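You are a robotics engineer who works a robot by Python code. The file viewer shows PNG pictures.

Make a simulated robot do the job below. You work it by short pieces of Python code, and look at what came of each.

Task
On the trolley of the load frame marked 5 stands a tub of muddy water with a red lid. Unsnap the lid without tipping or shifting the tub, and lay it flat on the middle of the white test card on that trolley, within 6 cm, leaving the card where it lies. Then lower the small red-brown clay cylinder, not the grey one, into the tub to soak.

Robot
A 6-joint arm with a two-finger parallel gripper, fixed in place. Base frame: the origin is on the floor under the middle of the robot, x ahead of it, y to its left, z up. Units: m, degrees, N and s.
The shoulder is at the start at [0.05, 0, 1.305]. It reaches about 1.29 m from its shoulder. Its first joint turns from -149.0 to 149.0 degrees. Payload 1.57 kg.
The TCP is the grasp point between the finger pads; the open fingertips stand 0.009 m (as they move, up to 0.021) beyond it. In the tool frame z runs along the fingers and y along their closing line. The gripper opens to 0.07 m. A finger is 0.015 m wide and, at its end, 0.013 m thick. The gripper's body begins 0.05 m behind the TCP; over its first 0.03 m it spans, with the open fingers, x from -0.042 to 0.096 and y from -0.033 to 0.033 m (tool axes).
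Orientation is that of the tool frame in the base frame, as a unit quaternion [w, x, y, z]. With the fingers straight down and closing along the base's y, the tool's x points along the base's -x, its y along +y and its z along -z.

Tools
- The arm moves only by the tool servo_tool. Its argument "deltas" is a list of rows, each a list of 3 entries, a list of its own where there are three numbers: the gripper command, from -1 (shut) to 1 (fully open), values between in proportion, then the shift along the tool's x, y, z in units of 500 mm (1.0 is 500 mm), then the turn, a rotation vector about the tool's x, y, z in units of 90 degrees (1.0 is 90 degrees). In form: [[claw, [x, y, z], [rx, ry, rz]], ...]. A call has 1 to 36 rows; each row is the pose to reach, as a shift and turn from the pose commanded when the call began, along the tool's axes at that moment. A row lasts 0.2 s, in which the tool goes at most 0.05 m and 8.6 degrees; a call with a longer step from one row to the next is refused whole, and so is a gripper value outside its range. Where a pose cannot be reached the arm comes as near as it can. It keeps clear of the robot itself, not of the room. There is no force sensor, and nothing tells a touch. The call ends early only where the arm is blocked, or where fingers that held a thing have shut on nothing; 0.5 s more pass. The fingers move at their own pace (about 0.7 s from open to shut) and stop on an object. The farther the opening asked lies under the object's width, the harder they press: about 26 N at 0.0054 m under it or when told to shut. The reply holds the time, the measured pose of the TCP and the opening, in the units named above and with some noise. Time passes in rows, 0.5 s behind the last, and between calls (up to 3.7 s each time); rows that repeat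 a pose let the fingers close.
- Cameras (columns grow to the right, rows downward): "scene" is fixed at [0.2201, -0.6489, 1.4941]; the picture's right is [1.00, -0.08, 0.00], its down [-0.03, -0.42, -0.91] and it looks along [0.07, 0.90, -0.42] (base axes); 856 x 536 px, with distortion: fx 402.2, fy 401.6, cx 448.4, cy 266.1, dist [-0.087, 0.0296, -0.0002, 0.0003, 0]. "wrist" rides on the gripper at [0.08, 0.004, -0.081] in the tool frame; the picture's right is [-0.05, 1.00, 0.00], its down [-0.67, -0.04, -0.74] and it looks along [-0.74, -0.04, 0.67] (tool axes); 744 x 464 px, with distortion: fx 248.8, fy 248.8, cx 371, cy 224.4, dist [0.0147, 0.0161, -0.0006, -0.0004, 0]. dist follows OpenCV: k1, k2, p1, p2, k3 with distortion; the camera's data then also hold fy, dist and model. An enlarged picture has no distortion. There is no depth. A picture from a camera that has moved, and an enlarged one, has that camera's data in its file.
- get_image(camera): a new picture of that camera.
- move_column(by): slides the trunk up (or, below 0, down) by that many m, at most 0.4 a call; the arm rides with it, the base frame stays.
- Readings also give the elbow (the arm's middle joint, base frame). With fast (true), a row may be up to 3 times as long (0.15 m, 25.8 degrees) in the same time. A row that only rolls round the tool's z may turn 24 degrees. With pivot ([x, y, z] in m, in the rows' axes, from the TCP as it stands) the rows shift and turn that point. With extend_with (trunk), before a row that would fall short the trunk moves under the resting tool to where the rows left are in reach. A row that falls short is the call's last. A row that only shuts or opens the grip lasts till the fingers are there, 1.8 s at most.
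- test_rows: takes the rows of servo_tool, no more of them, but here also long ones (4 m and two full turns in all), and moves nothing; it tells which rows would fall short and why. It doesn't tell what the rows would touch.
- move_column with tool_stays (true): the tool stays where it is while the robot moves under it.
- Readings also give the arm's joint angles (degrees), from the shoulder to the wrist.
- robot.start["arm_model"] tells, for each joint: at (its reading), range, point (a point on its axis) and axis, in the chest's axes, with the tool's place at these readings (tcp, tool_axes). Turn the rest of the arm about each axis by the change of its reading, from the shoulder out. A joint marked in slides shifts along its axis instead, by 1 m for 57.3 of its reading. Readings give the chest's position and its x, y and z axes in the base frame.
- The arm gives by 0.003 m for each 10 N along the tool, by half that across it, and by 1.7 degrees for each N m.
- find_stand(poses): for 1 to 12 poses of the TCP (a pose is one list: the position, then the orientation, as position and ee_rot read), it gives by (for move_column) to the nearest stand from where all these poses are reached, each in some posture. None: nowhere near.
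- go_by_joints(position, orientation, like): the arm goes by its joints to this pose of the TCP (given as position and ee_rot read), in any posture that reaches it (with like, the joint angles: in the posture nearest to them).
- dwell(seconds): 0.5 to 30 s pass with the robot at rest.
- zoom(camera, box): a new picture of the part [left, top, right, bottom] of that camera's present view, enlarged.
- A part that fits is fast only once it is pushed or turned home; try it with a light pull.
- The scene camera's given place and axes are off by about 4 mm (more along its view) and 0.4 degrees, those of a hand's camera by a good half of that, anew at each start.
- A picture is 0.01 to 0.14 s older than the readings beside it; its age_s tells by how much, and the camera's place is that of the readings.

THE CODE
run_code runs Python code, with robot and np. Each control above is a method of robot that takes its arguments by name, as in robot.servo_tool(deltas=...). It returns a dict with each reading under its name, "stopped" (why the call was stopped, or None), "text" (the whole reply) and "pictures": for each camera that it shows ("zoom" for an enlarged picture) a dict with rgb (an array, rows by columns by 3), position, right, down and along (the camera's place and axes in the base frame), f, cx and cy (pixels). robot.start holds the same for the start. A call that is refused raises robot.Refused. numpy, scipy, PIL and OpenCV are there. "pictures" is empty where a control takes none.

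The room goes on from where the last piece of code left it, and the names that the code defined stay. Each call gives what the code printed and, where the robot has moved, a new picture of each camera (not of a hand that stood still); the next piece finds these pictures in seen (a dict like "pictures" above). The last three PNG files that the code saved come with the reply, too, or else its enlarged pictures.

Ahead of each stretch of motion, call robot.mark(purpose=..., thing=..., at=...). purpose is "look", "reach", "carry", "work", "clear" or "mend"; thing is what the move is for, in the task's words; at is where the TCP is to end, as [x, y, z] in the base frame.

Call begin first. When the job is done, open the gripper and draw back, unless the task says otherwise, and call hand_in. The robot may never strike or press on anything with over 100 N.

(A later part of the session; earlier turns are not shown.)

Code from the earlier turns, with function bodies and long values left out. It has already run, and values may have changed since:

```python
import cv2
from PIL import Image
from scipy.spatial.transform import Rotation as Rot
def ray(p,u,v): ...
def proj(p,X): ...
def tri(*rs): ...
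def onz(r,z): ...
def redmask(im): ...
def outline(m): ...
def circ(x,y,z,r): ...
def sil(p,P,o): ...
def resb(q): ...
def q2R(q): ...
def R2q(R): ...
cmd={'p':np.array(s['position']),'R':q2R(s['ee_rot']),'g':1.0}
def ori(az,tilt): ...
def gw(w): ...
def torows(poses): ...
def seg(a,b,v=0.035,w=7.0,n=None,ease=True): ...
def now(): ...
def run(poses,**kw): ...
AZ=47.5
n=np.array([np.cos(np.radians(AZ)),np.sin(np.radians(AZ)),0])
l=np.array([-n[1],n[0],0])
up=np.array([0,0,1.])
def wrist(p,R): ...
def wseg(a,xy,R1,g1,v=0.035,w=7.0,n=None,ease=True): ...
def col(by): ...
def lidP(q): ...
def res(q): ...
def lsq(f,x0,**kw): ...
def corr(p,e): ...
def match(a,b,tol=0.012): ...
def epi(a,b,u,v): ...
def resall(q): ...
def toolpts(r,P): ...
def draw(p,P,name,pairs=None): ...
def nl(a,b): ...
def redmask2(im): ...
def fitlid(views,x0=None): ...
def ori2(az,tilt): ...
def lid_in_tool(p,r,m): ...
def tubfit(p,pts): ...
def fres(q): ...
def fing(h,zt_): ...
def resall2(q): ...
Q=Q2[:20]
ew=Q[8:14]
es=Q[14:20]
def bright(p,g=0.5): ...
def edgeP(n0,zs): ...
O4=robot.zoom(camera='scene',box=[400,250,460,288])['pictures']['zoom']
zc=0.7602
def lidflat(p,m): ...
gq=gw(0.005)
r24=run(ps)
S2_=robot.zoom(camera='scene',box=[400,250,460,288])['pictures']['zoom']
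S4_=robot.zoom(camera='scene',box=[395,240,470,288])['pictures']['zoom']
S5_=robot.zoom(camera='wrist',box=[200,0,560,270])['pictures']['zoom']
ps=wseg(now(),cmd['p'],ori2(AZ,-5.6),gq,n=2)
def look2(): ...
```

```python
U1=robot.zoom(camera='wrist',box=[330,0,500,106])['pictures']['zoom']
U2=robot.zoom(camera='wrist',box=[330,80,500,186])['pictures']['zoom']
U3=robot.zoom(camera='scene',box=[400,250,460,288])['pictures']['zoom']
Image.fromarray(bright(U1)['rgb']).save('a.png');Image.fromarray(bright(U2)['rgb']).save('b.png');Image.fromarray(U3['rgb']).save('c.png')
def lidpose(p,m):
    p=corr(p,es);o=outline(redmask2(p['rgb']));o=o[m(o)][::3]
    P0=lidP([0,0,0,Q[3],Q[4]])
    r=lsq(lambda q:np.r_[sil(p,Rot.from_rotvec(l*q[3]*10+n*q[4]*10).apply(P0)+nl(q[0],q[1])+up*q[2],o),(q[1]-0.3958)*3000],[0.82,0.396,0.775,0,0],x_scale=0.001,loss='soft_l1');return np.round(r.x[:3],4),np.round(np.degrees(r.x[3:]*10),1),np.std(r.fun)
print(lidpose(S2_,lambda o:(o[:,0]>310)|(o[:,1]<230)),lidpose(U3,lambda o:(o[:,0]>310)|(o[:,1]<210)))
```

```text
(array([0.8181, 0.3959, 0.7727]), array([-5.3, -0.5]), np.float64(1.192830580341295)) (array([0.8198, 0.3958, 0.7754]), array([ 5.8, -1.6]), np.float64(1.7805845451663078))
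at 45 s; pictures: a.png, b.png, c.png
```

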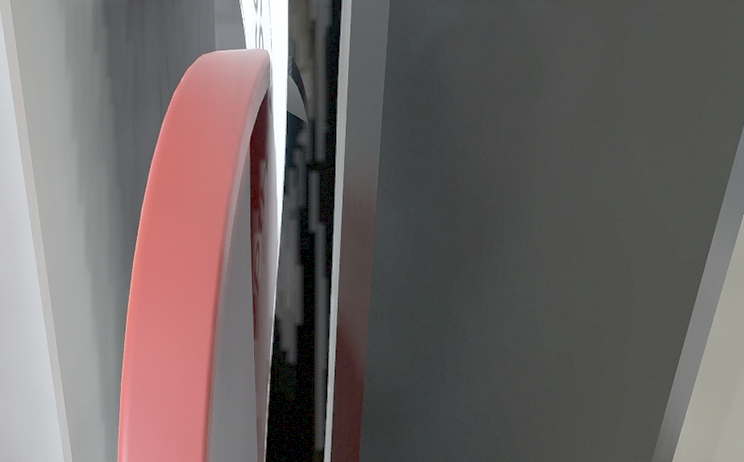

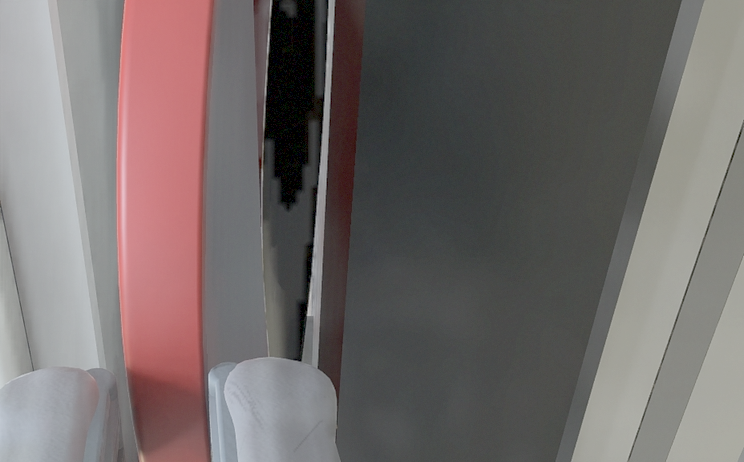

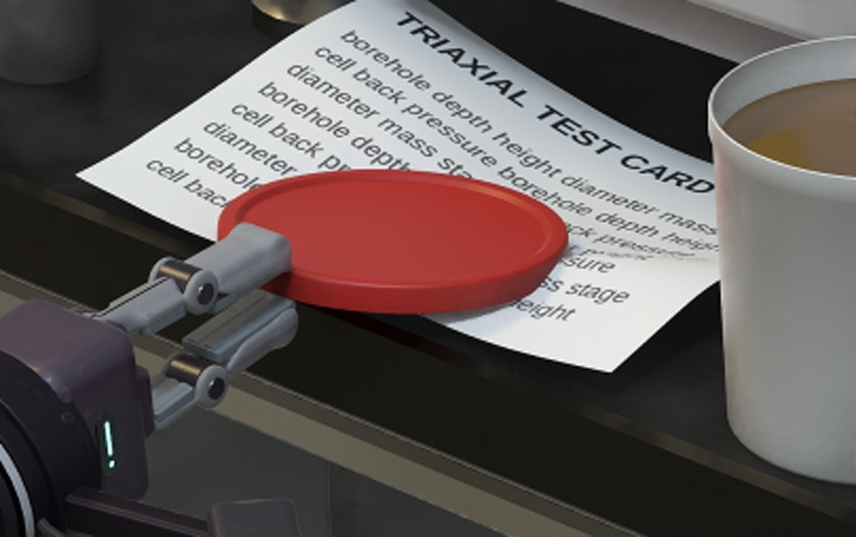

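```python
p0,R0,g0=now()
ps=wseg(now(),p0,ori2(AZ,-2.0),gq,n=3)
pe,Re,_=ps[-1];g=gw(0.018)
ps+=[(pe,Re,g),(pe-n*0.011,Re,g)]
robot.mark(purpose='mend',thing='red lid',at=[float(x) for x in ps[-1][0]])
r27=run(ps)
T2=look2()
```

```text
clock: 46.6
position: [0.206, 0.8091, 0.7629]
ee_rot: [0.672, -0.646, 0.253, -0.259]
width: 0.0184
joint angles: [-87.4, 0.0, 5.5, 5.5, -93.3, -40.0, 2.8]
elbow: [0.0752, 0.5722, 0.7581]
joints allow a turn about the tool's z of: [170.0, -170.0]
trunk travel left (down, up): [-0.252, 0.718]
chest position: [-0.001, 0.0, 0.757]
chest axes: [[1.0, 0.0, 0.0002], [0.0, 1.0, -0.0001], [-0.0002, 0.0001, 1.0]]
stopped None err mm [-1.8 -0.1 -0.4] deg [ 0.14 -0.04  0.31]
at 47 s; pictures: scene, wrist, 188_zoom.png, 189_zoom.png
```

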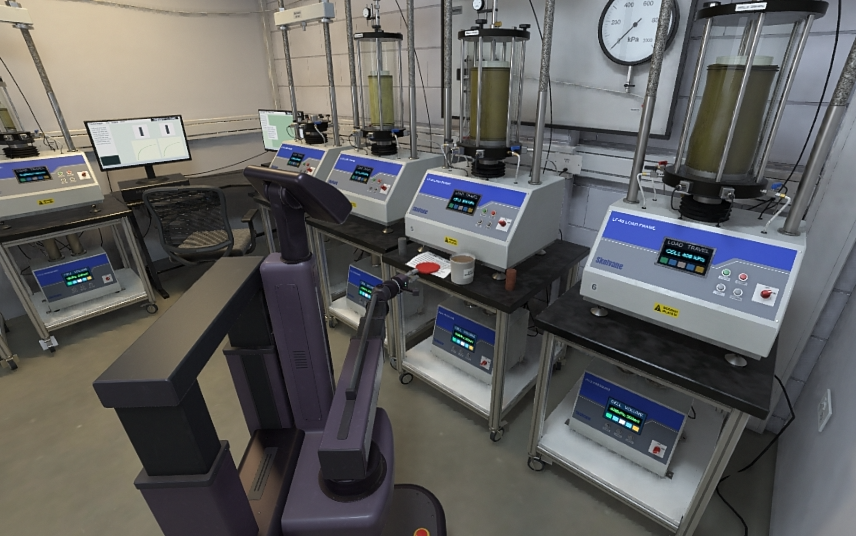

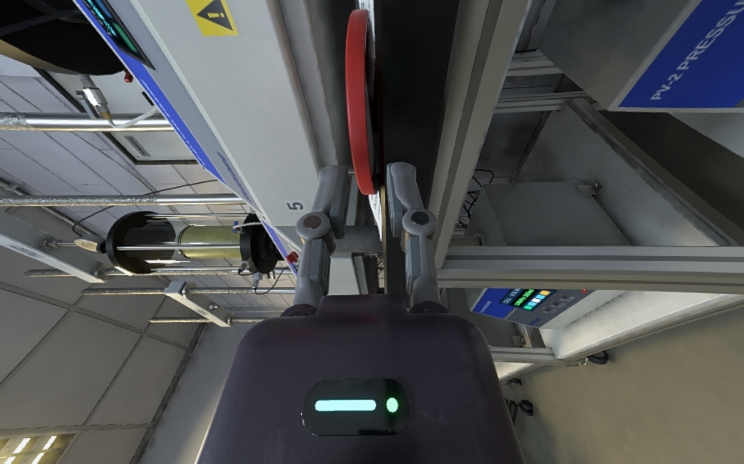

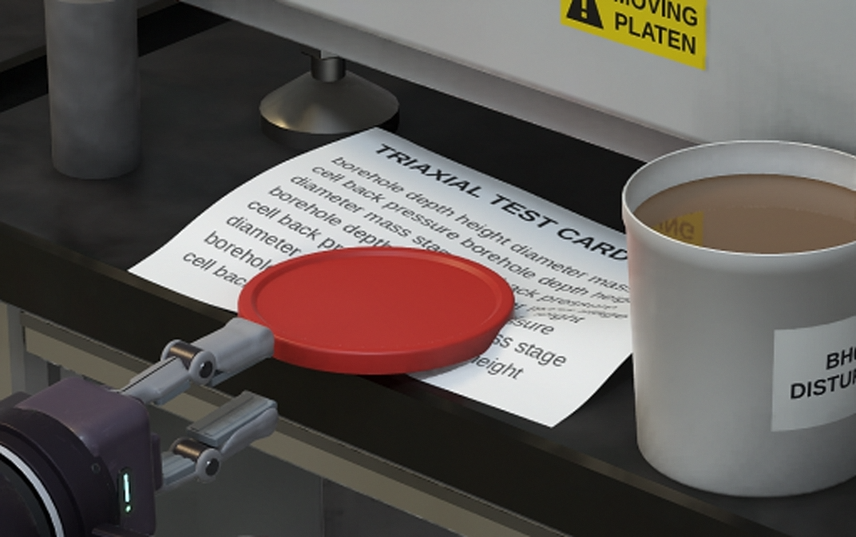

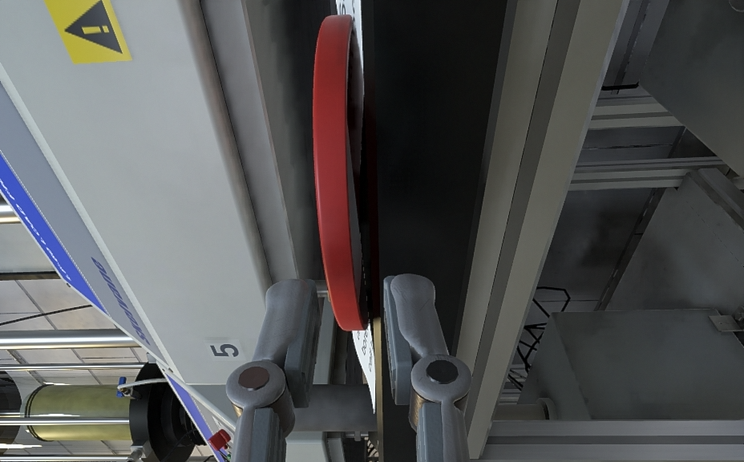

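```python
V1=robot.zoom(camera='scene',box=[400,250,460,288])['pictures']['zoom']
print(lidpose(V1,lambda o:(o[:,0]>290)|(o[:,1]<250)))
V2=robot.zoom(camera='wrist',box=[160,0,520,270])['pictures']['zoom']
V3=robot.zoom(camera='scene',box=[390,205,550,305])['pictures']['zoom']
def onn(r,n0):
    o,d=r;return o+d*(n0-o@n)/(d@n)
for u in [(243,0),(258,150),(272,275)]:
    X=onn(ray(corr(S5_,ew),*u),0.897);print(X@l,X[2])
for u in [(290,0),(290,240)]:
    X=onn(ray(corr(S5_,ew),*u),0.905);print(X@l,X[2])
for u in [(150,2),(400,75),(650,145)]:
    X=onn(ray(corr(S4_,es),*u),0.895);print('scene',X@l,X[2])
```

```text
(array([0.8224, 0.3962, 0.7715]), array([ 1.7, -1.5]), np.float64(2.0289511483479767))
0.3458268688532723 0.8110815743419709
0.40270873949645597 0.8175213240730599
0.47642066214196854 0.8249084247059724
0.34757507868983223 0.7931811879314277
0.4572063728685418 0.8113473993439113
scene 0.5784927431819901 0.8237025521063648
scene 0.4449376820558124 0.826306143882008
scene 0.3220156573438424 0.8299204837552788
at 47 s; pictures: 191_zoom.png, 192_zoom.png, 193_zoom.png
```

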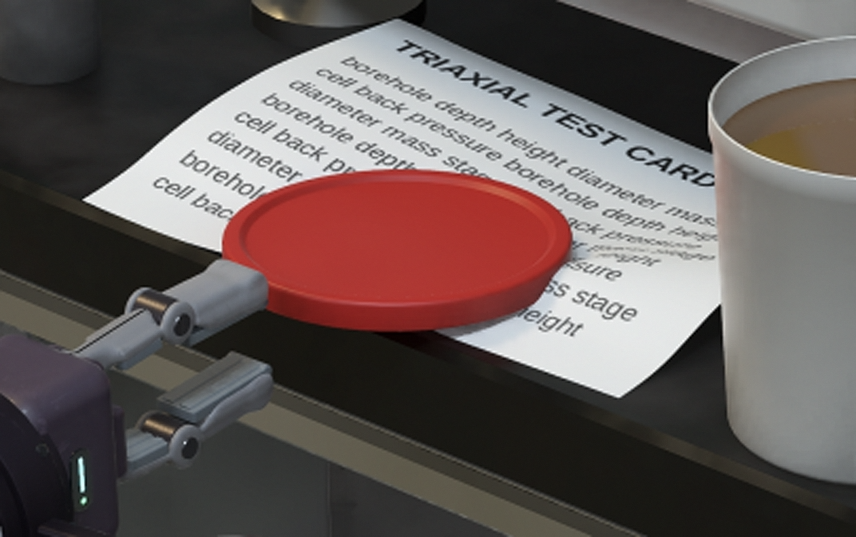

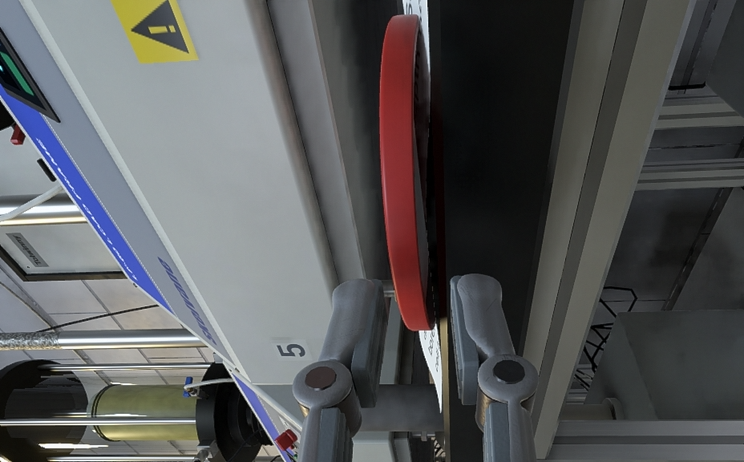

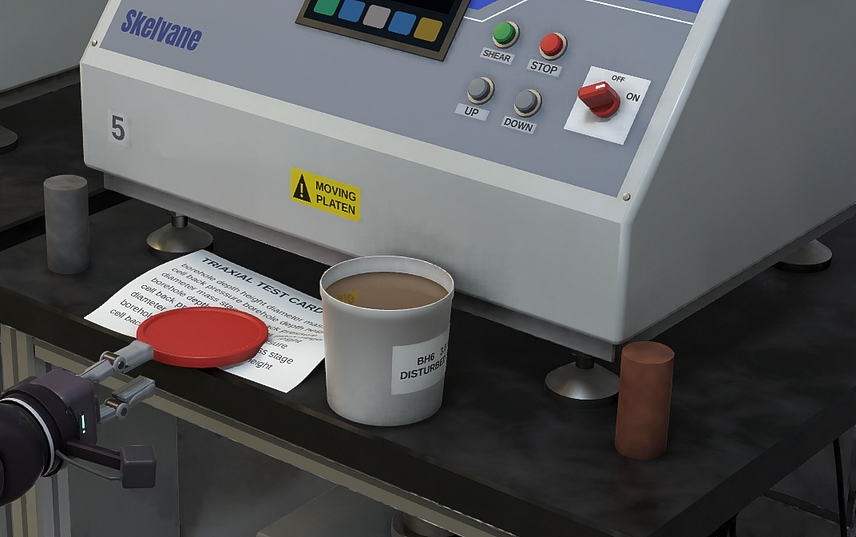

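```python
robot.mark(purpose='mend',thing='white test card',at=[*map(float,nl(0.866,0.392)[:2]),0.80])
r28=col(0.170)
gs=gw(0.002)
ps=wseg(now(),nl(0.866,0.392),ori2(AZ,42),gs,n=8)
for p,R,g in ps:
    P=p+R.apply([[0,-0.014,0.021],[0,0.014,0.019]]);print(np.round(P@n,3),np.round(P[:,2],3))
t=robot.test_rows(deltas=torows(ps))['text'];print(t,len(ps))
if 'every row' in t:
    r29=run(ps)
W1=robot.zoom(camera='wrist',box=[280,0,620,260])['pictures']['zoom']
W2=robot.zoom(camera='scene',box=[400,245,465,286])['pictures']['zoom']
```

```text
clock: 48.8
position: [0.2045, 0.8093, 0.9339]
ee_rot: [0.672, -0.646, 0.253, -0.259]
width: 0.0184
joint angles: [-87.5, 0.0, 5.5, 5.5, -93.3, -40.0, 2.8]
elbow: [0.0755, 0.5726, 0.9279]
trunk travel left (down, up): [-0.422, 0.548]
chest position: [0.0005, -0.0001, 0.9278]
chest axes: [[1.0, 0.0, 0.0002], [0.0, 1.0, 0.0], [-0.0002, 0.0, 1.0]]
stopped None err mm [-3.3  0.1  0.6]
[0.773 0.77 ] [0.935 0.907]
[0.794 0.789] [0.916 0.888]
[0.817 0.809] [0.893 0.866]
[0.839 0.827] [0.869 0.843]
[0.858 0.843] [0.846 0.822]
[0.873 0.856] [0.826 0.803]
[0.884 0.865] [0.809 0.789]
[0.891 0.871] [0.799 0.779]
every row is in reach 8
clock: 51.0
position: [0.294, 0.9033, 0.8019]
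ee_rot: [-0.381, 0.85, -0.331, 0.148]
width: 0.0083
joint angles: [-79.4, 0.0, 9.6, 9.6, -30.6, -50.7, -46.8]
elbow: [0.1812, 0.7043, 0.9278]
joints allow a turn about the tool's z of: [220.0, -120.0]
trunk travel left (down, up): [-0.422, 0.548]
chest position: [-0.0004, -0.0007, 0.9264]
chest axes: [[1.0, 0.0, 0.0002], [0.0, 1.0, -0.0001], [-0.0002, 0.0001, 1.0]]
stopped None err mm [-2.  -0.  -0.3] deg [0.27 0.   0.05]
at 51 s; pictures: scene, wrist, 197_zoom.png, 198_zoom.png
```

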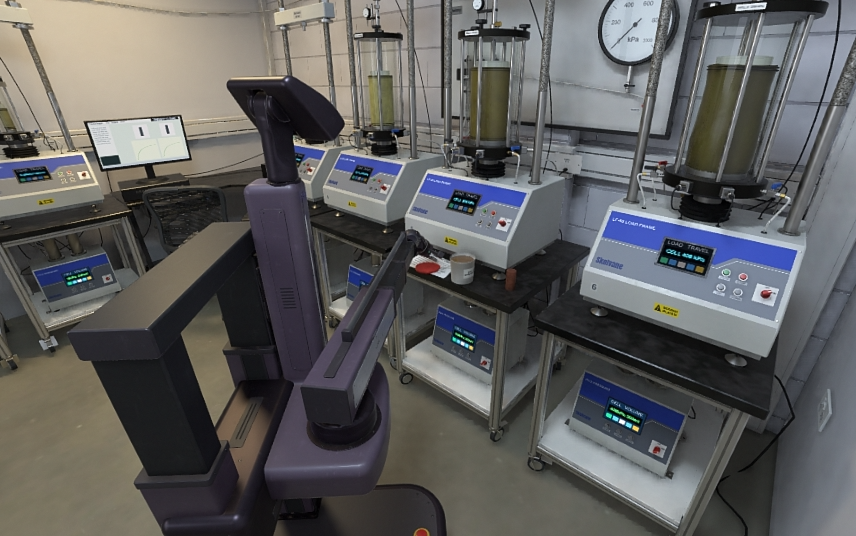

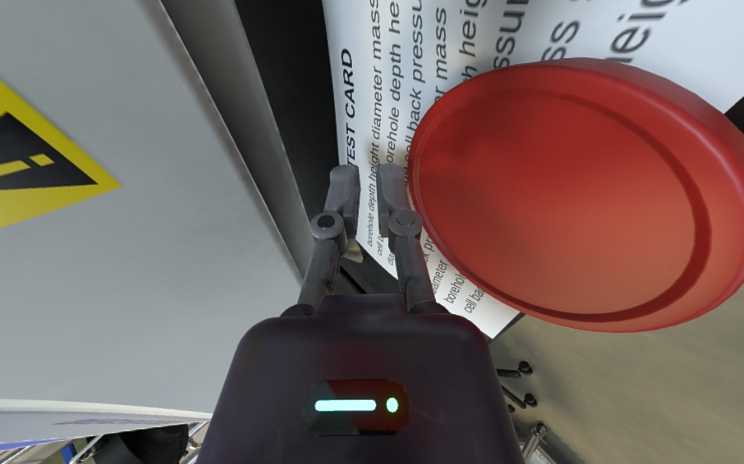

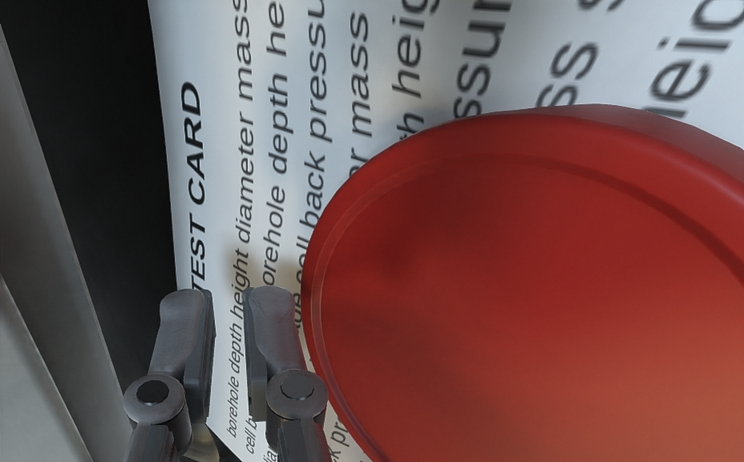

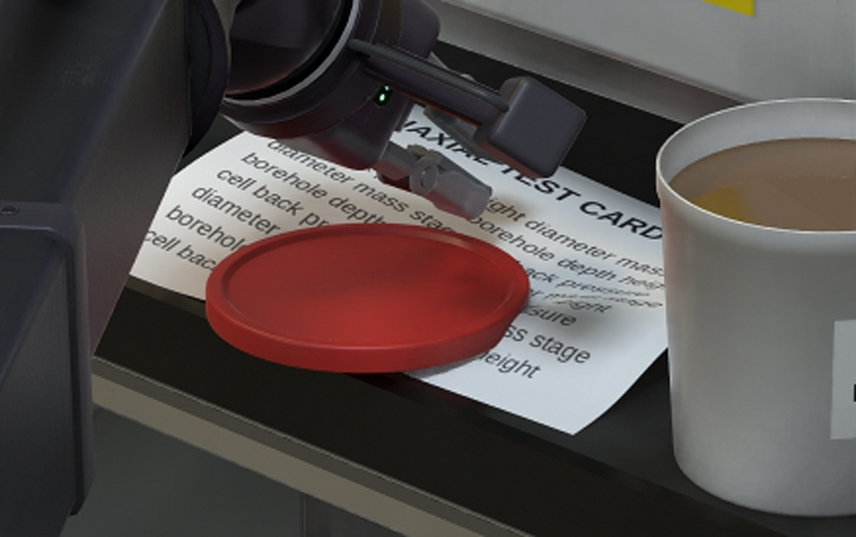

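```python
ps=wseg(now(),nl(0.879,0.392),ori2(AZ,44),gs,n=1)
ps+=wseg(ps[-1],nl(0.884,0.392),ori2(AZ,48.2),gs,n=3)
robot.mark(purpose='mend',thing='white test card',at=[float(x) for x in ps[-1][0]])
r30=run(ps)
W3=robot.zoom(camera='wrist',box=[280,60,560,250])['pictures']['zoom']
W4=robot.zoom(camera='scene',box=[400,245,465,286])['pictures']['zoom']
```

```text
clock: 52.7
position: [0.3064, 0.9175, 0.788]
ee_rot: [-0.336, 0.869, -0.338, 0.129]
width: 0.0015
joint angles: [-78.2, 0.0, 10.4, 10.4, -24.7, -54.7, -51.2]
elbow: [0.2032, 0.7257, 0.9238]
joints allow a turn about the tool's z of: [220.0, -120.0]
trunk travel left (down, up): [-0.422, 0.548]
chest position: [-0.0005, -0.0007, 0.9264]
chest axes: [[1.0, 0.0, 0.0002], [0.0, 1.0, -0.0001], [-0.0002, 0.0001, 1.0]]
stopped None err mm [-1.8  0.9 -0. ] deg [ 0.41 -0.16  0.07]
at 53 s; pictures: scene, wrist, 201_zoom.png, 202_zoom.png
```

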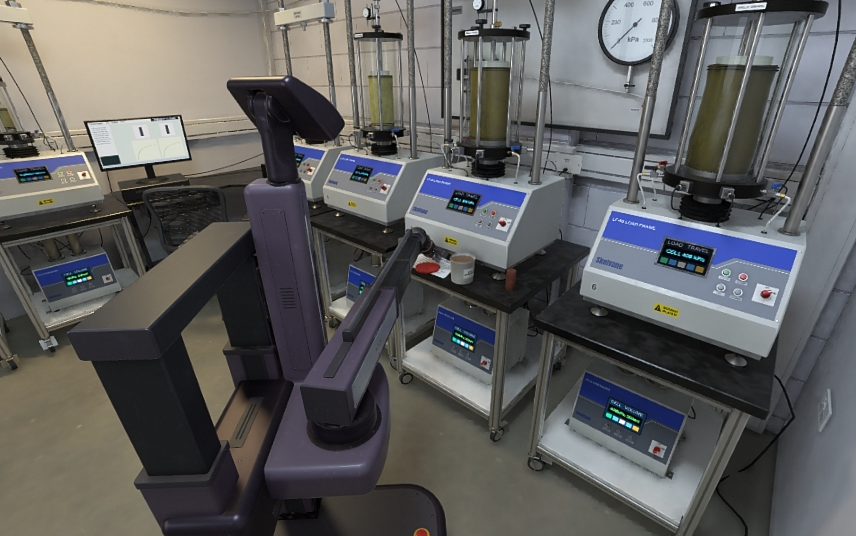

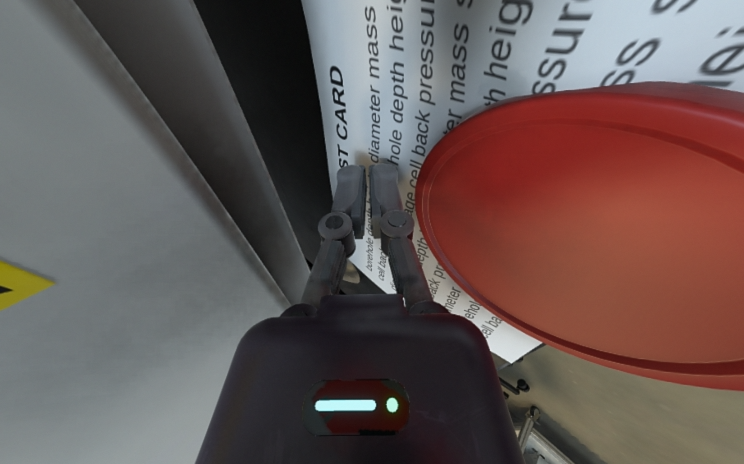

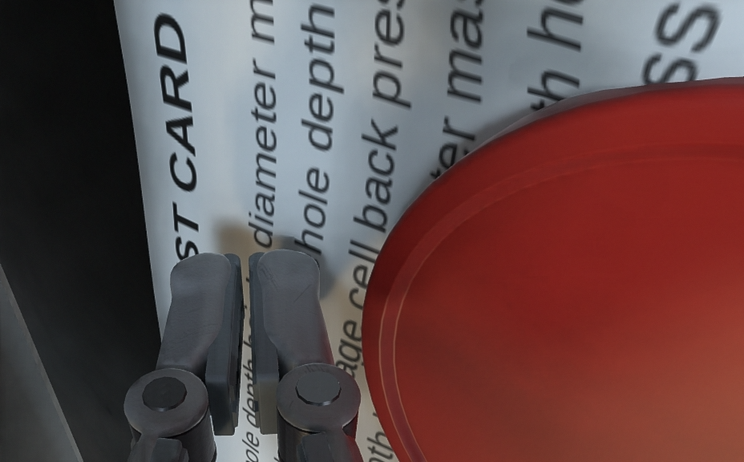

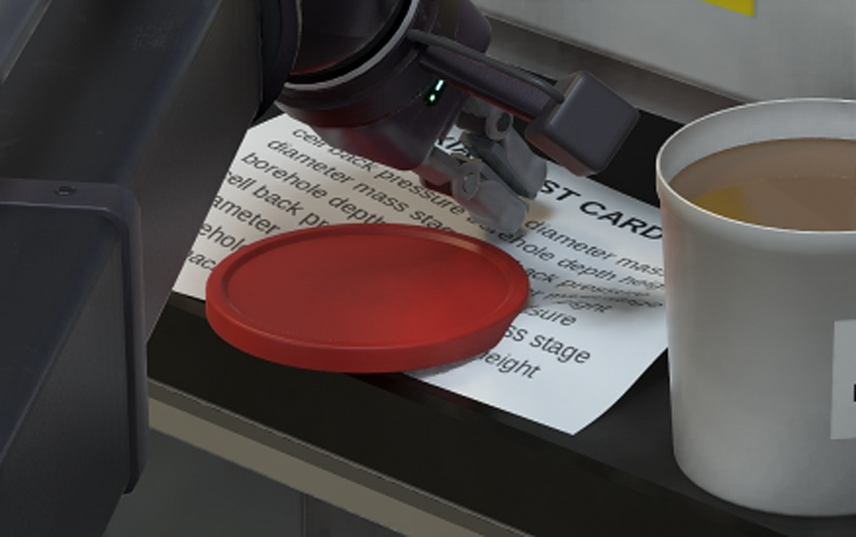

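```python
g0_=cv2.cvtColor(O4['rgb'],cv2.COLOR_RGB2GRAY);g1_=cv2.cvtColor(V1['rgb'],cv2.COLOR_RGB2GRAY)
white=lambda im:(im.min(2)>0)&(cv2.morphologyEx((im.min(2)>120).astype(np.uint8),cv2.MORPH_CLOSE,np.ones((11,11)))>0)
m0=white(O4['rgb'])
sc=corr(O4,es);out=[]
vis=cv2.resize(V1['rgb'],None,fx=1.6,fy=1.6)
for v in range(60,380,14):
    for u in range(140,720,30):
        if not m0[v-9:v+10,u-16:u+17].all(): continue
        T=g0_[v-9:v+10,u-16:u+17]
        if T.std()<12: continue
        S=g1_[max(v-9-50,0):v+10+6,u-16+2:u+17+16]
        c=cv2.matchTemplate(S,T,cv2.TM_CCOEFF_NORMED);_,mx,_,loc=cv2.minMaxLoc(c)
        if mx<0.55: continue
        du=loc[0]+2;dv=max(v-9-50,0)+loc[1]+9-v
        X=onz(ray(sc,u,v),zc);J_=np.c_[proj(sc,X+n*0.001)[0]-proj(sc,X)[0],proj(sc,X+up*0.001)[0]-proj(sc,X)[0]]
        h=(dv-J_[1,0]*4)/J_[1,1]
        out.append((X@n+0.004,X@l,h,mx))
        cv2.putText(vis,'%d'%round(h),(int((u+du)*1.6),int((v+dv)*1.6)),0,0.5,(0,0,255),2)
Image.fromarray(vis).save('a.png')
im=np.full((700,950,3),255,np.uint8)
f=lambda a,b:(int((0.51-b)*4000),int((0.945-a)*4000))
cv2.circle(im,f(0.8224,0.3962),209,(255,0,0),2)
for a,b,h,mx in out: cv2.putText(im,'%d'%round(h),f(a,b),0,0.55,(0,0,0),2)
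Image.fromarray(im).save('b.png')
```

```text
at 53 s; pictures: a.png, b.png
```

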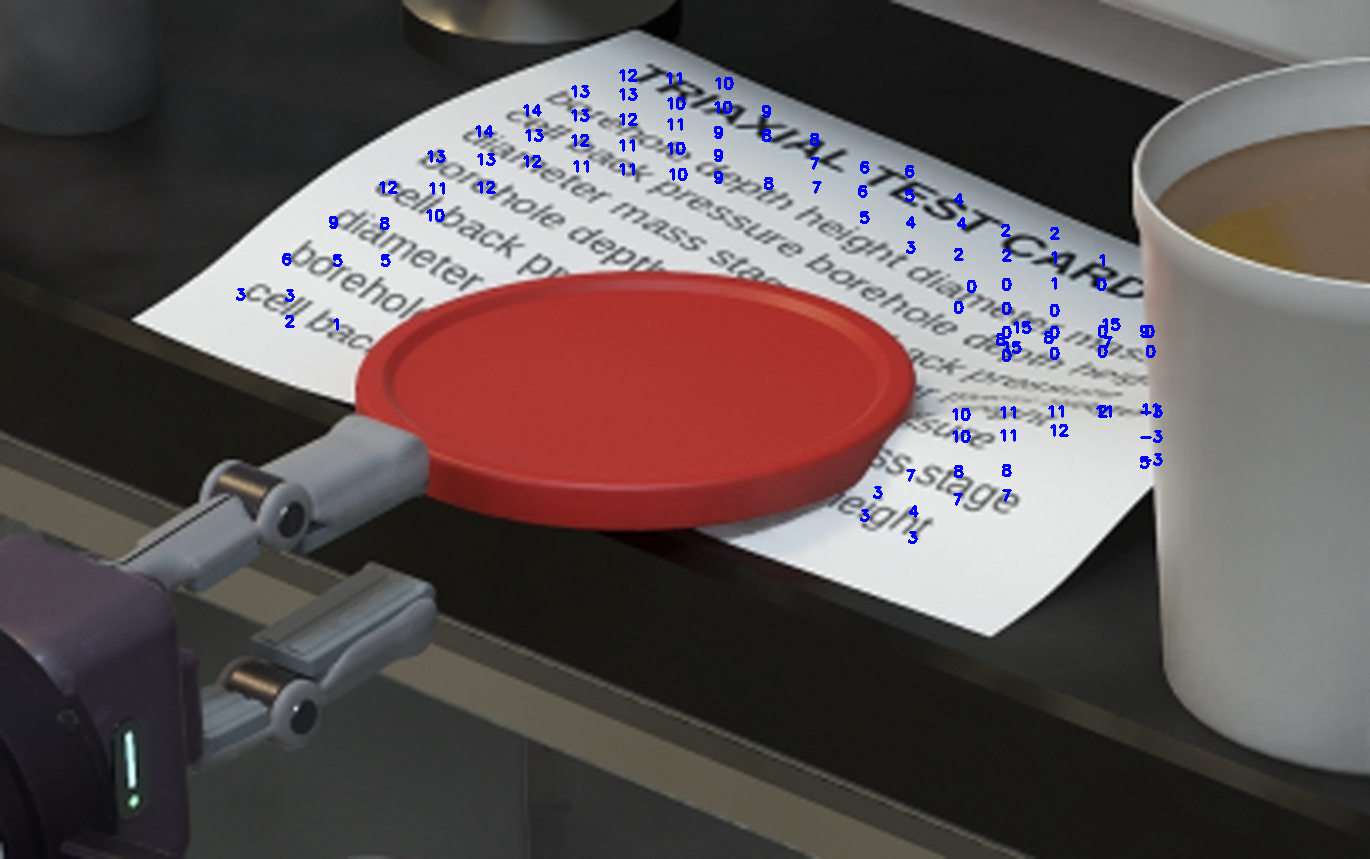

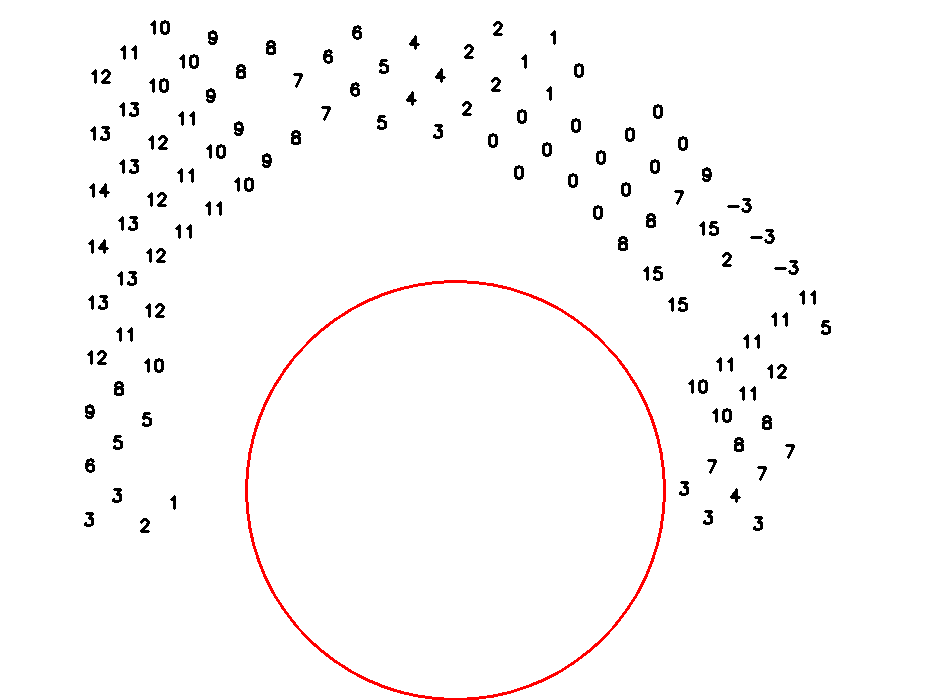

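```python
ps=wseg(now(),nl(0.883,0.392),ori2(AZ,50.3),gs,n=2)
robot.mark(purpose='mend',thing='white test card',at=[float(x) for x in ps[-1][0]])
r31=run(ps)
def look3():
    return robot.zoom(camera='wrist',box=[280,60,560,250])['pictures']['zoom'],robot.zoom(camera='scene',box=[400,245,465,286])['pictures']['zoom']
W5=look3()
```

```text
clock: 53.5
position: [0.3062, 0.9176, 0.7823]
ee_rot: [-0.319, 0.875, -0.343, 0.122]
width: 0.0009
joint angles: [-78.0, 0.0, 10.5, 10.5, -22.8, -56.3, -52.3]
elbow: [0.2071, 0.7311, 0.9257]
joints allow a turn about the tool's z of: [220.0, -120.0]
trunk travel left (down, up): [-0.422, 0.548]
chest position: [-0.0005, -0.0007, 0.9262]
chest axes: [[1.0, 0.0, 0.0003], [0.0, 1.0, -0.0001], [-0.0003, 0.0001, 1.0]]
stopped None err mm [-1.3  1.8 -1.3] deg [ 0.24 -0.11  0.35]
at 54 s; pictures: scene, wrist, 205_zoom.png, 206_zoom.png
```

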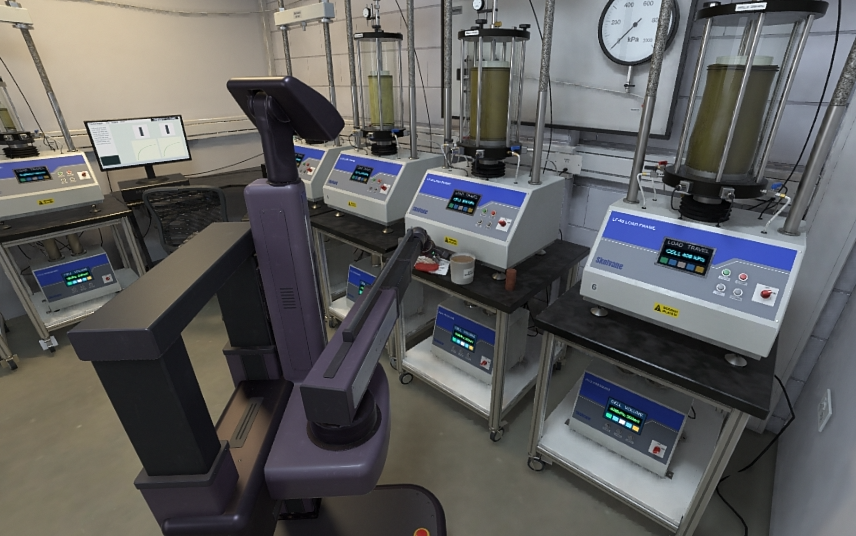

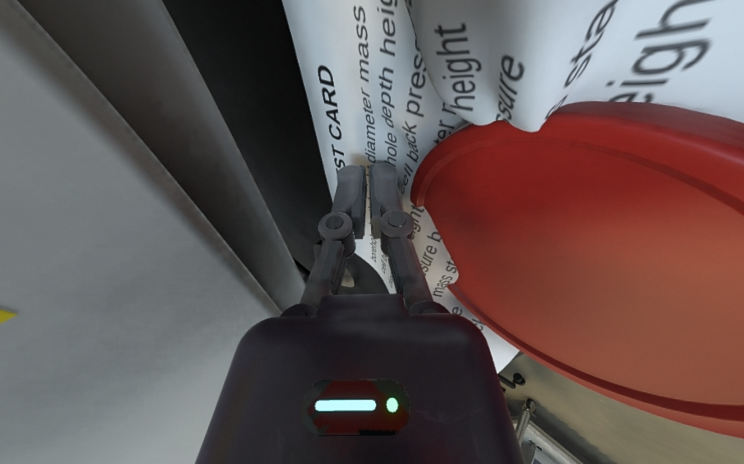

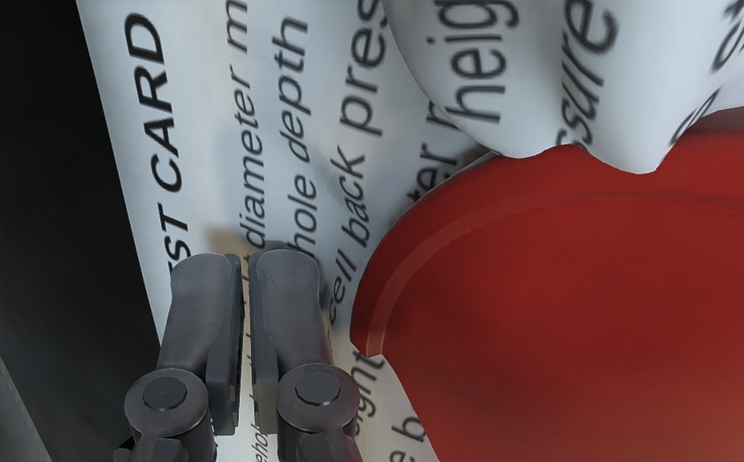

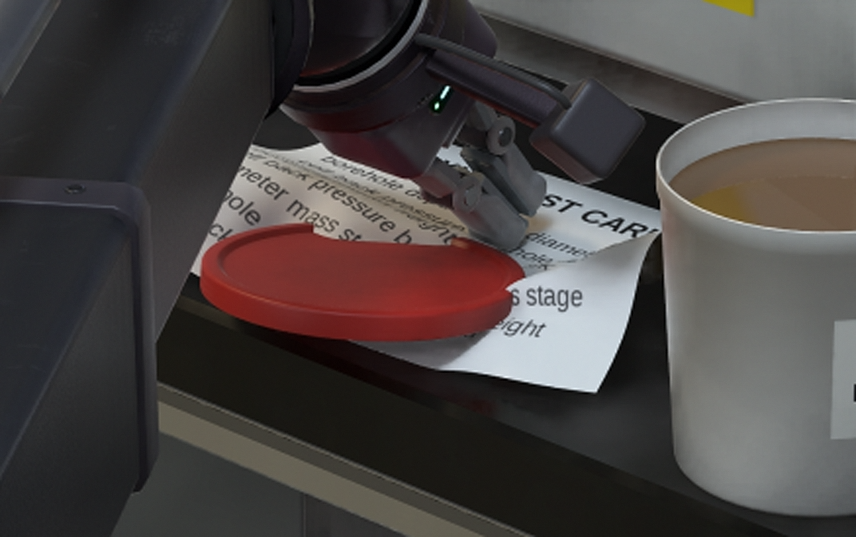

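```python
W6=look3()
W7=robot.zoom(camera='wrist',box=[300,0,744,400])['pictures']['zoom']
```

```text
at 54 s; pictures: 208_zoom.png, 209_zoom.png, 210_zoom.png
```

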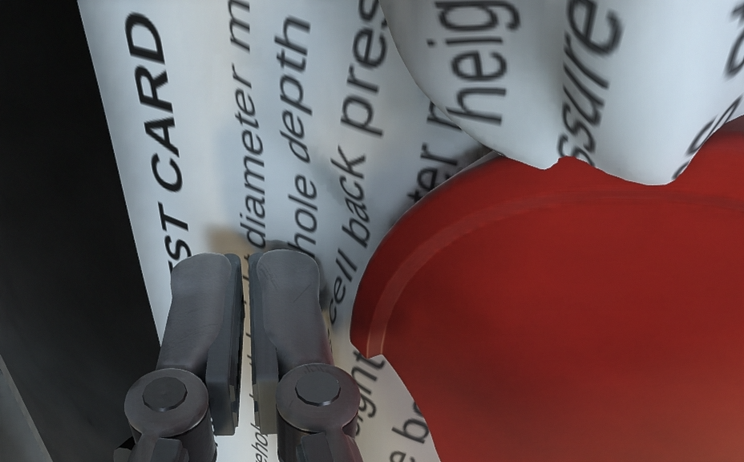

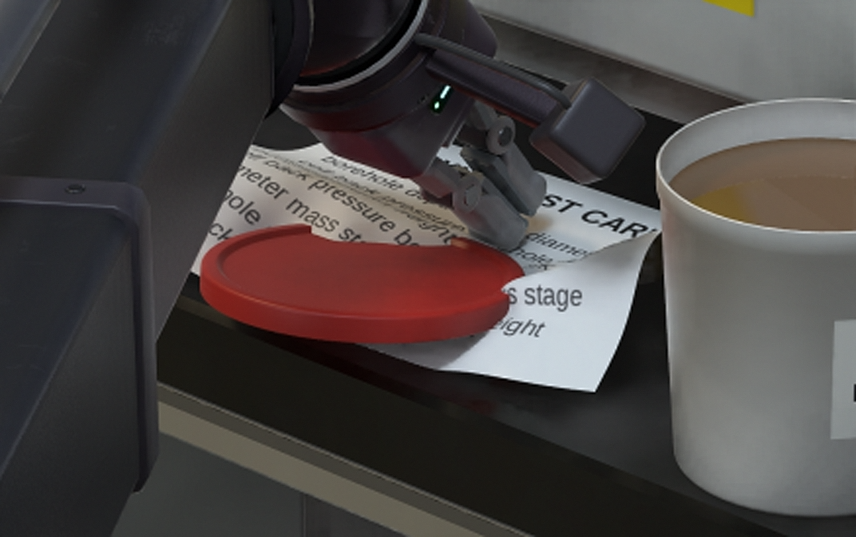

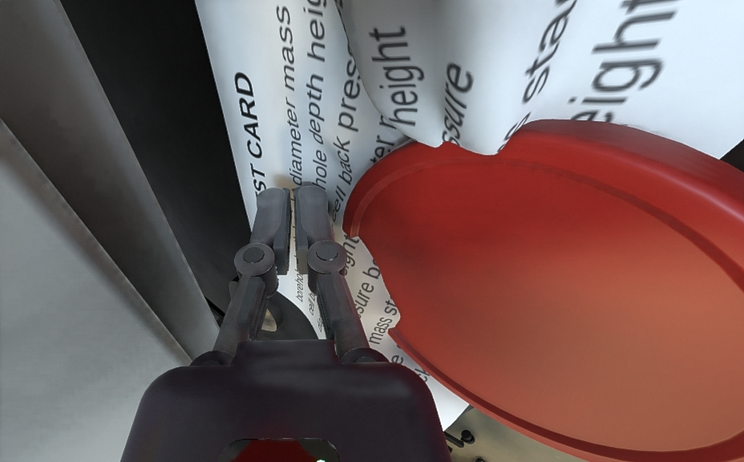

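```python
ps=wseg(now(),nl(0.884,0.392),ori2(AZ,47),gs,n=2)
ps+=wseg(ps[-1],nl(0.876,0.392),ori2(AZ,42),gs,n=2)
ps+=wseg(ps[-1],nl(0.858,0.392),ori2(AZ,35),gs,n=2)
robot.mark(purpose='clear',thing='white test card',at=[float(x) for x in ps[-1][0]])
r32=run(ps)
W8=look3()
```

```text
clock: 55.7
position: [0.2897, 0.898, 0.8194]
ee_rot: [-0.433, 0.825, -0.321, 0.168]
width: 0.0017
joint angles: [-80.2, 0.0, 9.1, 9.1, -38.0, -46.2, -41.6]
elbow: [0.1696, 0.6892, 0.9262]
joints allow a turn about the tool's z of: [210.0, -130.0]
trunk travel left (down, up): [-0.422, 0.548]
chest position: [-0.0005, -0.0007, 0.9261]
chest axes: [[1.0, 0.0, 0.0002], [0.0, 1.0, -0.0001], [-0.0002, 0.0001, 1.0]]
stopped None err mm [-0.9  0.6 -0.6] deg [ 0.37 -0.03  0.04]
at 56 s; pictures: scene, wrist, 212_zoom.png, 213_zoom.png
```

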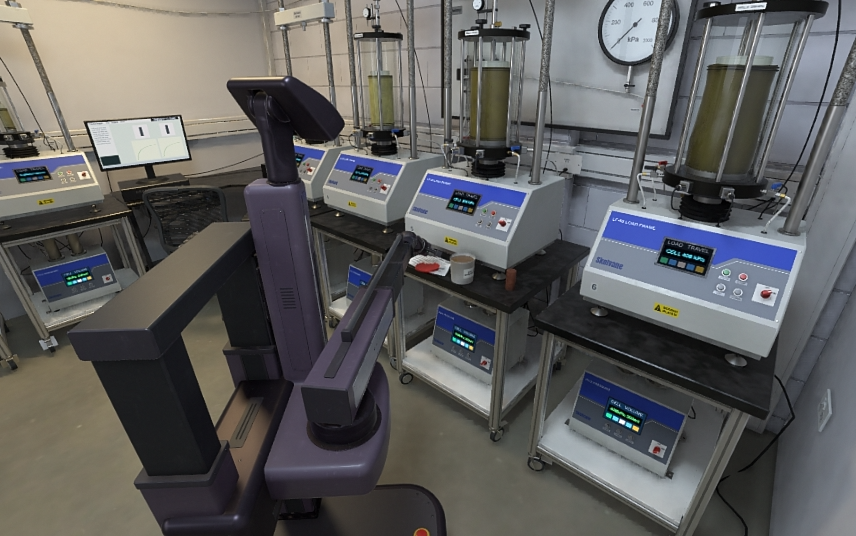

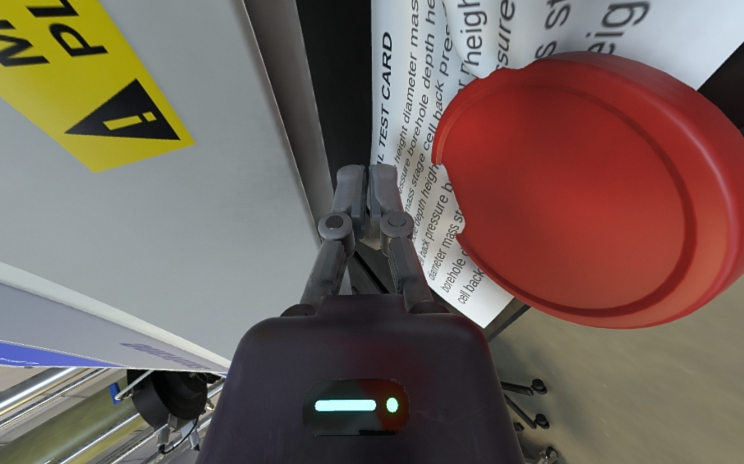

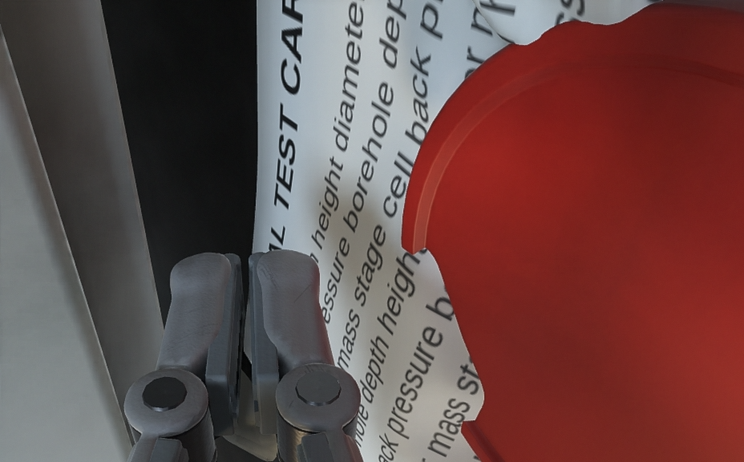

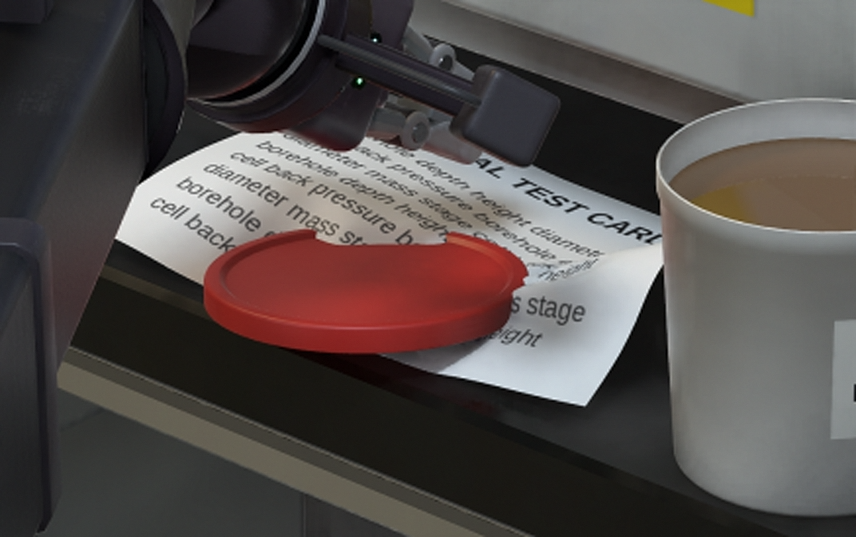

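```python
X1=robot.zoom(camera='scene',box=[400,245,465,286])['pictures']['zoom']
X2=robot.zoom(camera='wrist',box=[330,0,744,350])['pictures']['zoom']
X3=robot.get_image(camera='wrist')['pictures']['wrist']
def lidpose2(views,x0=[0.82,0.396,0.775,0.01,0]):
    vs=[]
    for p,m in views:
        o=outline(redmask(p['rgb']) if p['f']>1500 else redmask2(p['rgb']));vs.append((p,o[m(o)][::4]))
    P0=lidP([0,0,0,Q[3],Q[4]])
    r=lsq(lambda q:np.concatenate([sil(p,Rot.from_rotvec(l*q[3]*10+n*q[4]*10).apply(P0)+nl(q[0],q[1])+up*q[2],o) for p,o in vs]),x0,x_scale=0.001,loss='cauchy',f_scale=2)
    print(np.round(r.x[:3],4),np.round(np.degrees(r.x[3:]*10),1),np.median(np.abs(r.fun)))
    return nl(r.x[0],r.x[1])+up*r.x[2],Rot.from_rotvec(l*r.x[3]*10+n*r.x[4]*10)
Lc,LR=lidpose2([(corr(X1,es),lambda o:o[:,0]>0),(corr(X3,ew),lambda o:o[:,0]<742)])
nz=LR.apply(up)
def onlid(r):
    o,d=r;X=o+d*((Lc-o)@nz)/(d@nz);v=X-Lc;return np.round([X@n,X@l,X[2]],4),round(np.degrees(np.arctan2(v@l,v@n))),round(np.linalg.norm(v),4)
for u in [(434,165),(443,165),(463,215),(457,236),(475,80),(497,69),(520,69),(535,60)]: print(u,onlid(ray(corr(X3,ew),*u)))
```

```text
[0.8202 0.3966 0.775 ] [ 5.6 -4. ] 1.4068808923770706
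(434, 165) (array([0.8703, 0.404 , 0.7695]), 8, np.float64(0.051))
(443, 165) (array([0.8634, 0.3998, 0.7705]), 4, np.float64(0.0436))
(463, 215) (array([0.8432, 0.4213, 0.771 ]), 47, np.float64(0.034))
(457, 236) (array([0.8436, 0.4409, 0.7696]), 62, np.float64(0.0504))
(475, 80) (array([0.8533, 0.3558, 0.7745]), -51, np.float64(0.0526))
(497, 69) (array([0.845 , 0.3504, 0.7757]), -62, np.float64(0.0525))
(520, 69) (array([0.8369, 0.3486, 0.7766]), -71, np.float64(0.0509))
(535, 60) (array([0.8332, 0.3456, 0.7772]), -76, np.float64(0.0527))
at 56 s; pictures: 215_zoom.png, 216_zoom.png
```

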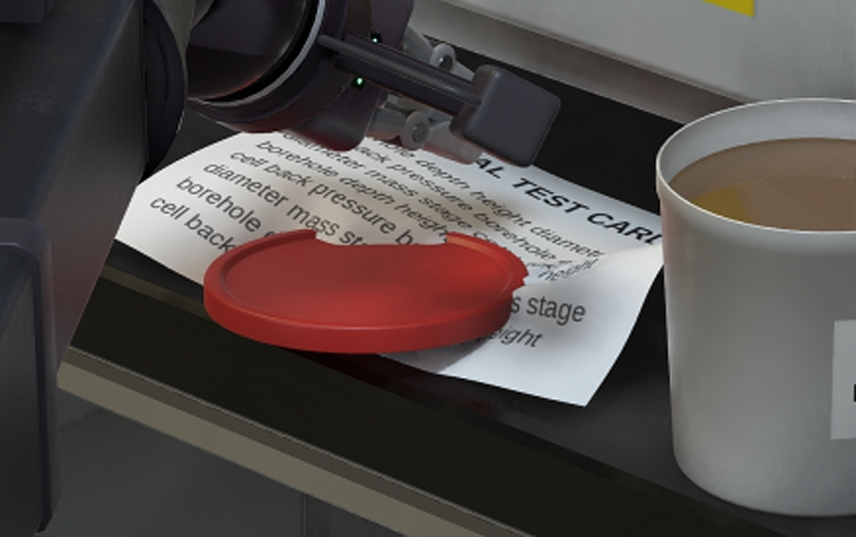

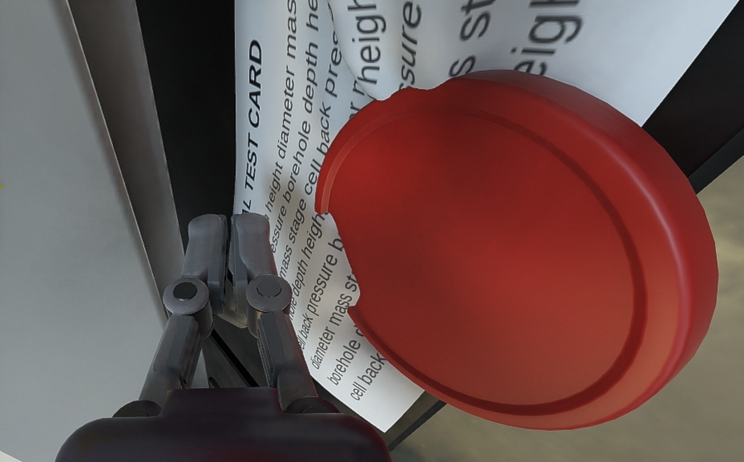

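```python
def stroke_pose(theta,yaw,rc,al):
    u=n*np.cos(np.radians(theta))+l*np.sin(np.radians(theta));h=n*np.cos(np.radians(yaw))+l*np.sin(np.radians(yaw))
    a=np.radians(al)
    return Lc+u*rc-h*(0.017*np.cos(a)-0.0095*np.sin(a))+np.array([0.0013,-0.0008,0]),ori2(AZ+yaw,al)
def box(x,y,z): return np.array([[a,b,c] for a in x for b in y for c in z])
HAND=np.r_[box((.064,.097),(-.014,.021),(-.103,-.062)),box((-.042,.025),(-.033,.033),(-.08,-.05)),box((-.008,.008),(-.021,.021),(-.02,-.008))]
def clear(ps):
    P=np.concatenate([p+R.apply(HAND) for p,R,g in ps]);m=P[:,2]>0.812
    t=P[P[:,2]<0.865]
    print('max n above 0.812:',(P[m]@n).max().round(4),'dist to tub axis',np.hypot(t@n-0.8325,t@l-0.2246).min().round(4) if len(t) else None)
ps=wseg(now(),*stroke_pose(25,20,0.050,42),gs,n=4)
ps+=wseg(ps[-1],*stroke_pose(25,20,0.052,45.5),gs,n=1)
ps+=wseg(ps[-1],*stroke_pose(25,20,0.061,49.9),gs,n=3)
clear(ps)
t=robot.test_rows(deltas=torows(ps))['text'];print(t,len(ps))
```

```text
max n above 0.812: 0.878 dist to tub axis 0.0717
every row is in reach 8
at 56 s; pictures: scene, wrist
```

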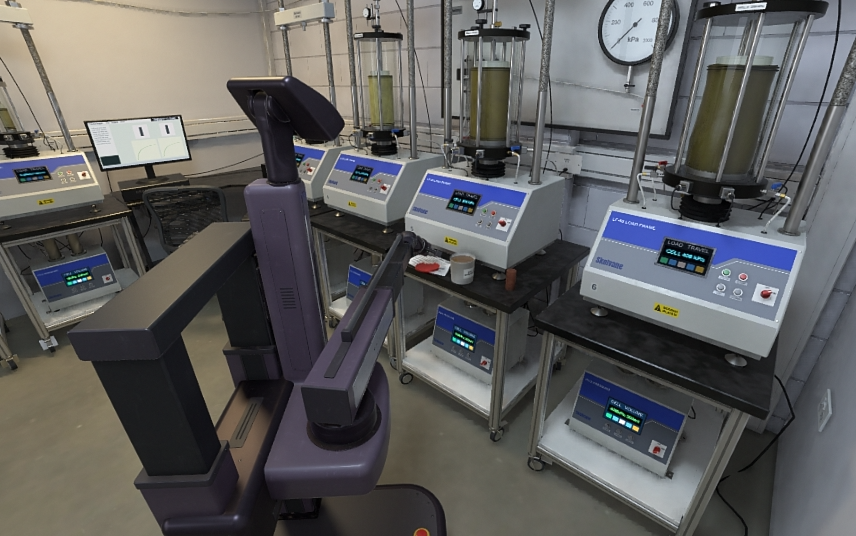

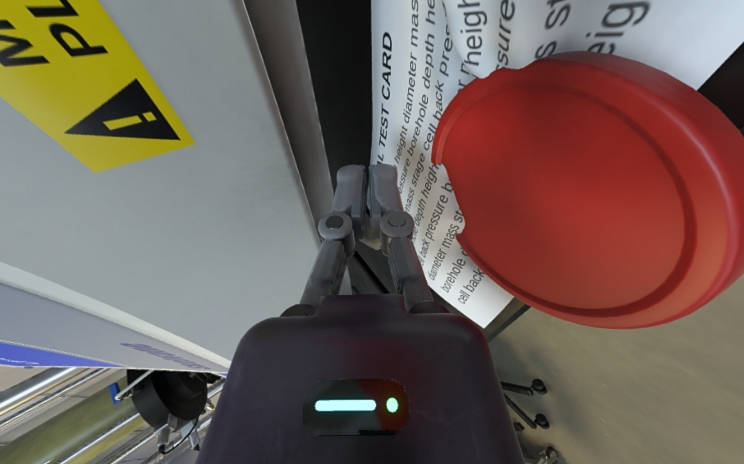

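```python
robot.mark(purpose='mend',thing='white test card',at=[float(x) for x in ps[-1][0]])
r33=run(ps)
Y1=look3()
```

```text
clock: 57.7
position: [0.2779, 0.9261, 0.7851]
ee_rot: [-0.339, 0.921, -0.182, 0.065]
width: 0.0013
joint angles: [-77.3, 0.0, 10.2, 10.2, -7.9, -50.2, -77.4]
elbow: [0.2126, 0.7152, 0.9251]
joints allow a turn about the tool's z of: [250.0, -90.0]
trunk travel left (down, up): [-0.422, 0.548]
chest position: [-0.0006, -0.001, 0.9263]
chest axes: [[1.0, 0.0, 0.0003], [0.0, 1.0, 0.0003], [-0.0003, -0.0003, 1.0]]
stopped None err mm [-2.  -0.5  0.7] deg [ 0.27 -0.3  -0.03]
at 58 s; pictures: scene, wrist, 221_zoom.png, 222_zoom.png
```

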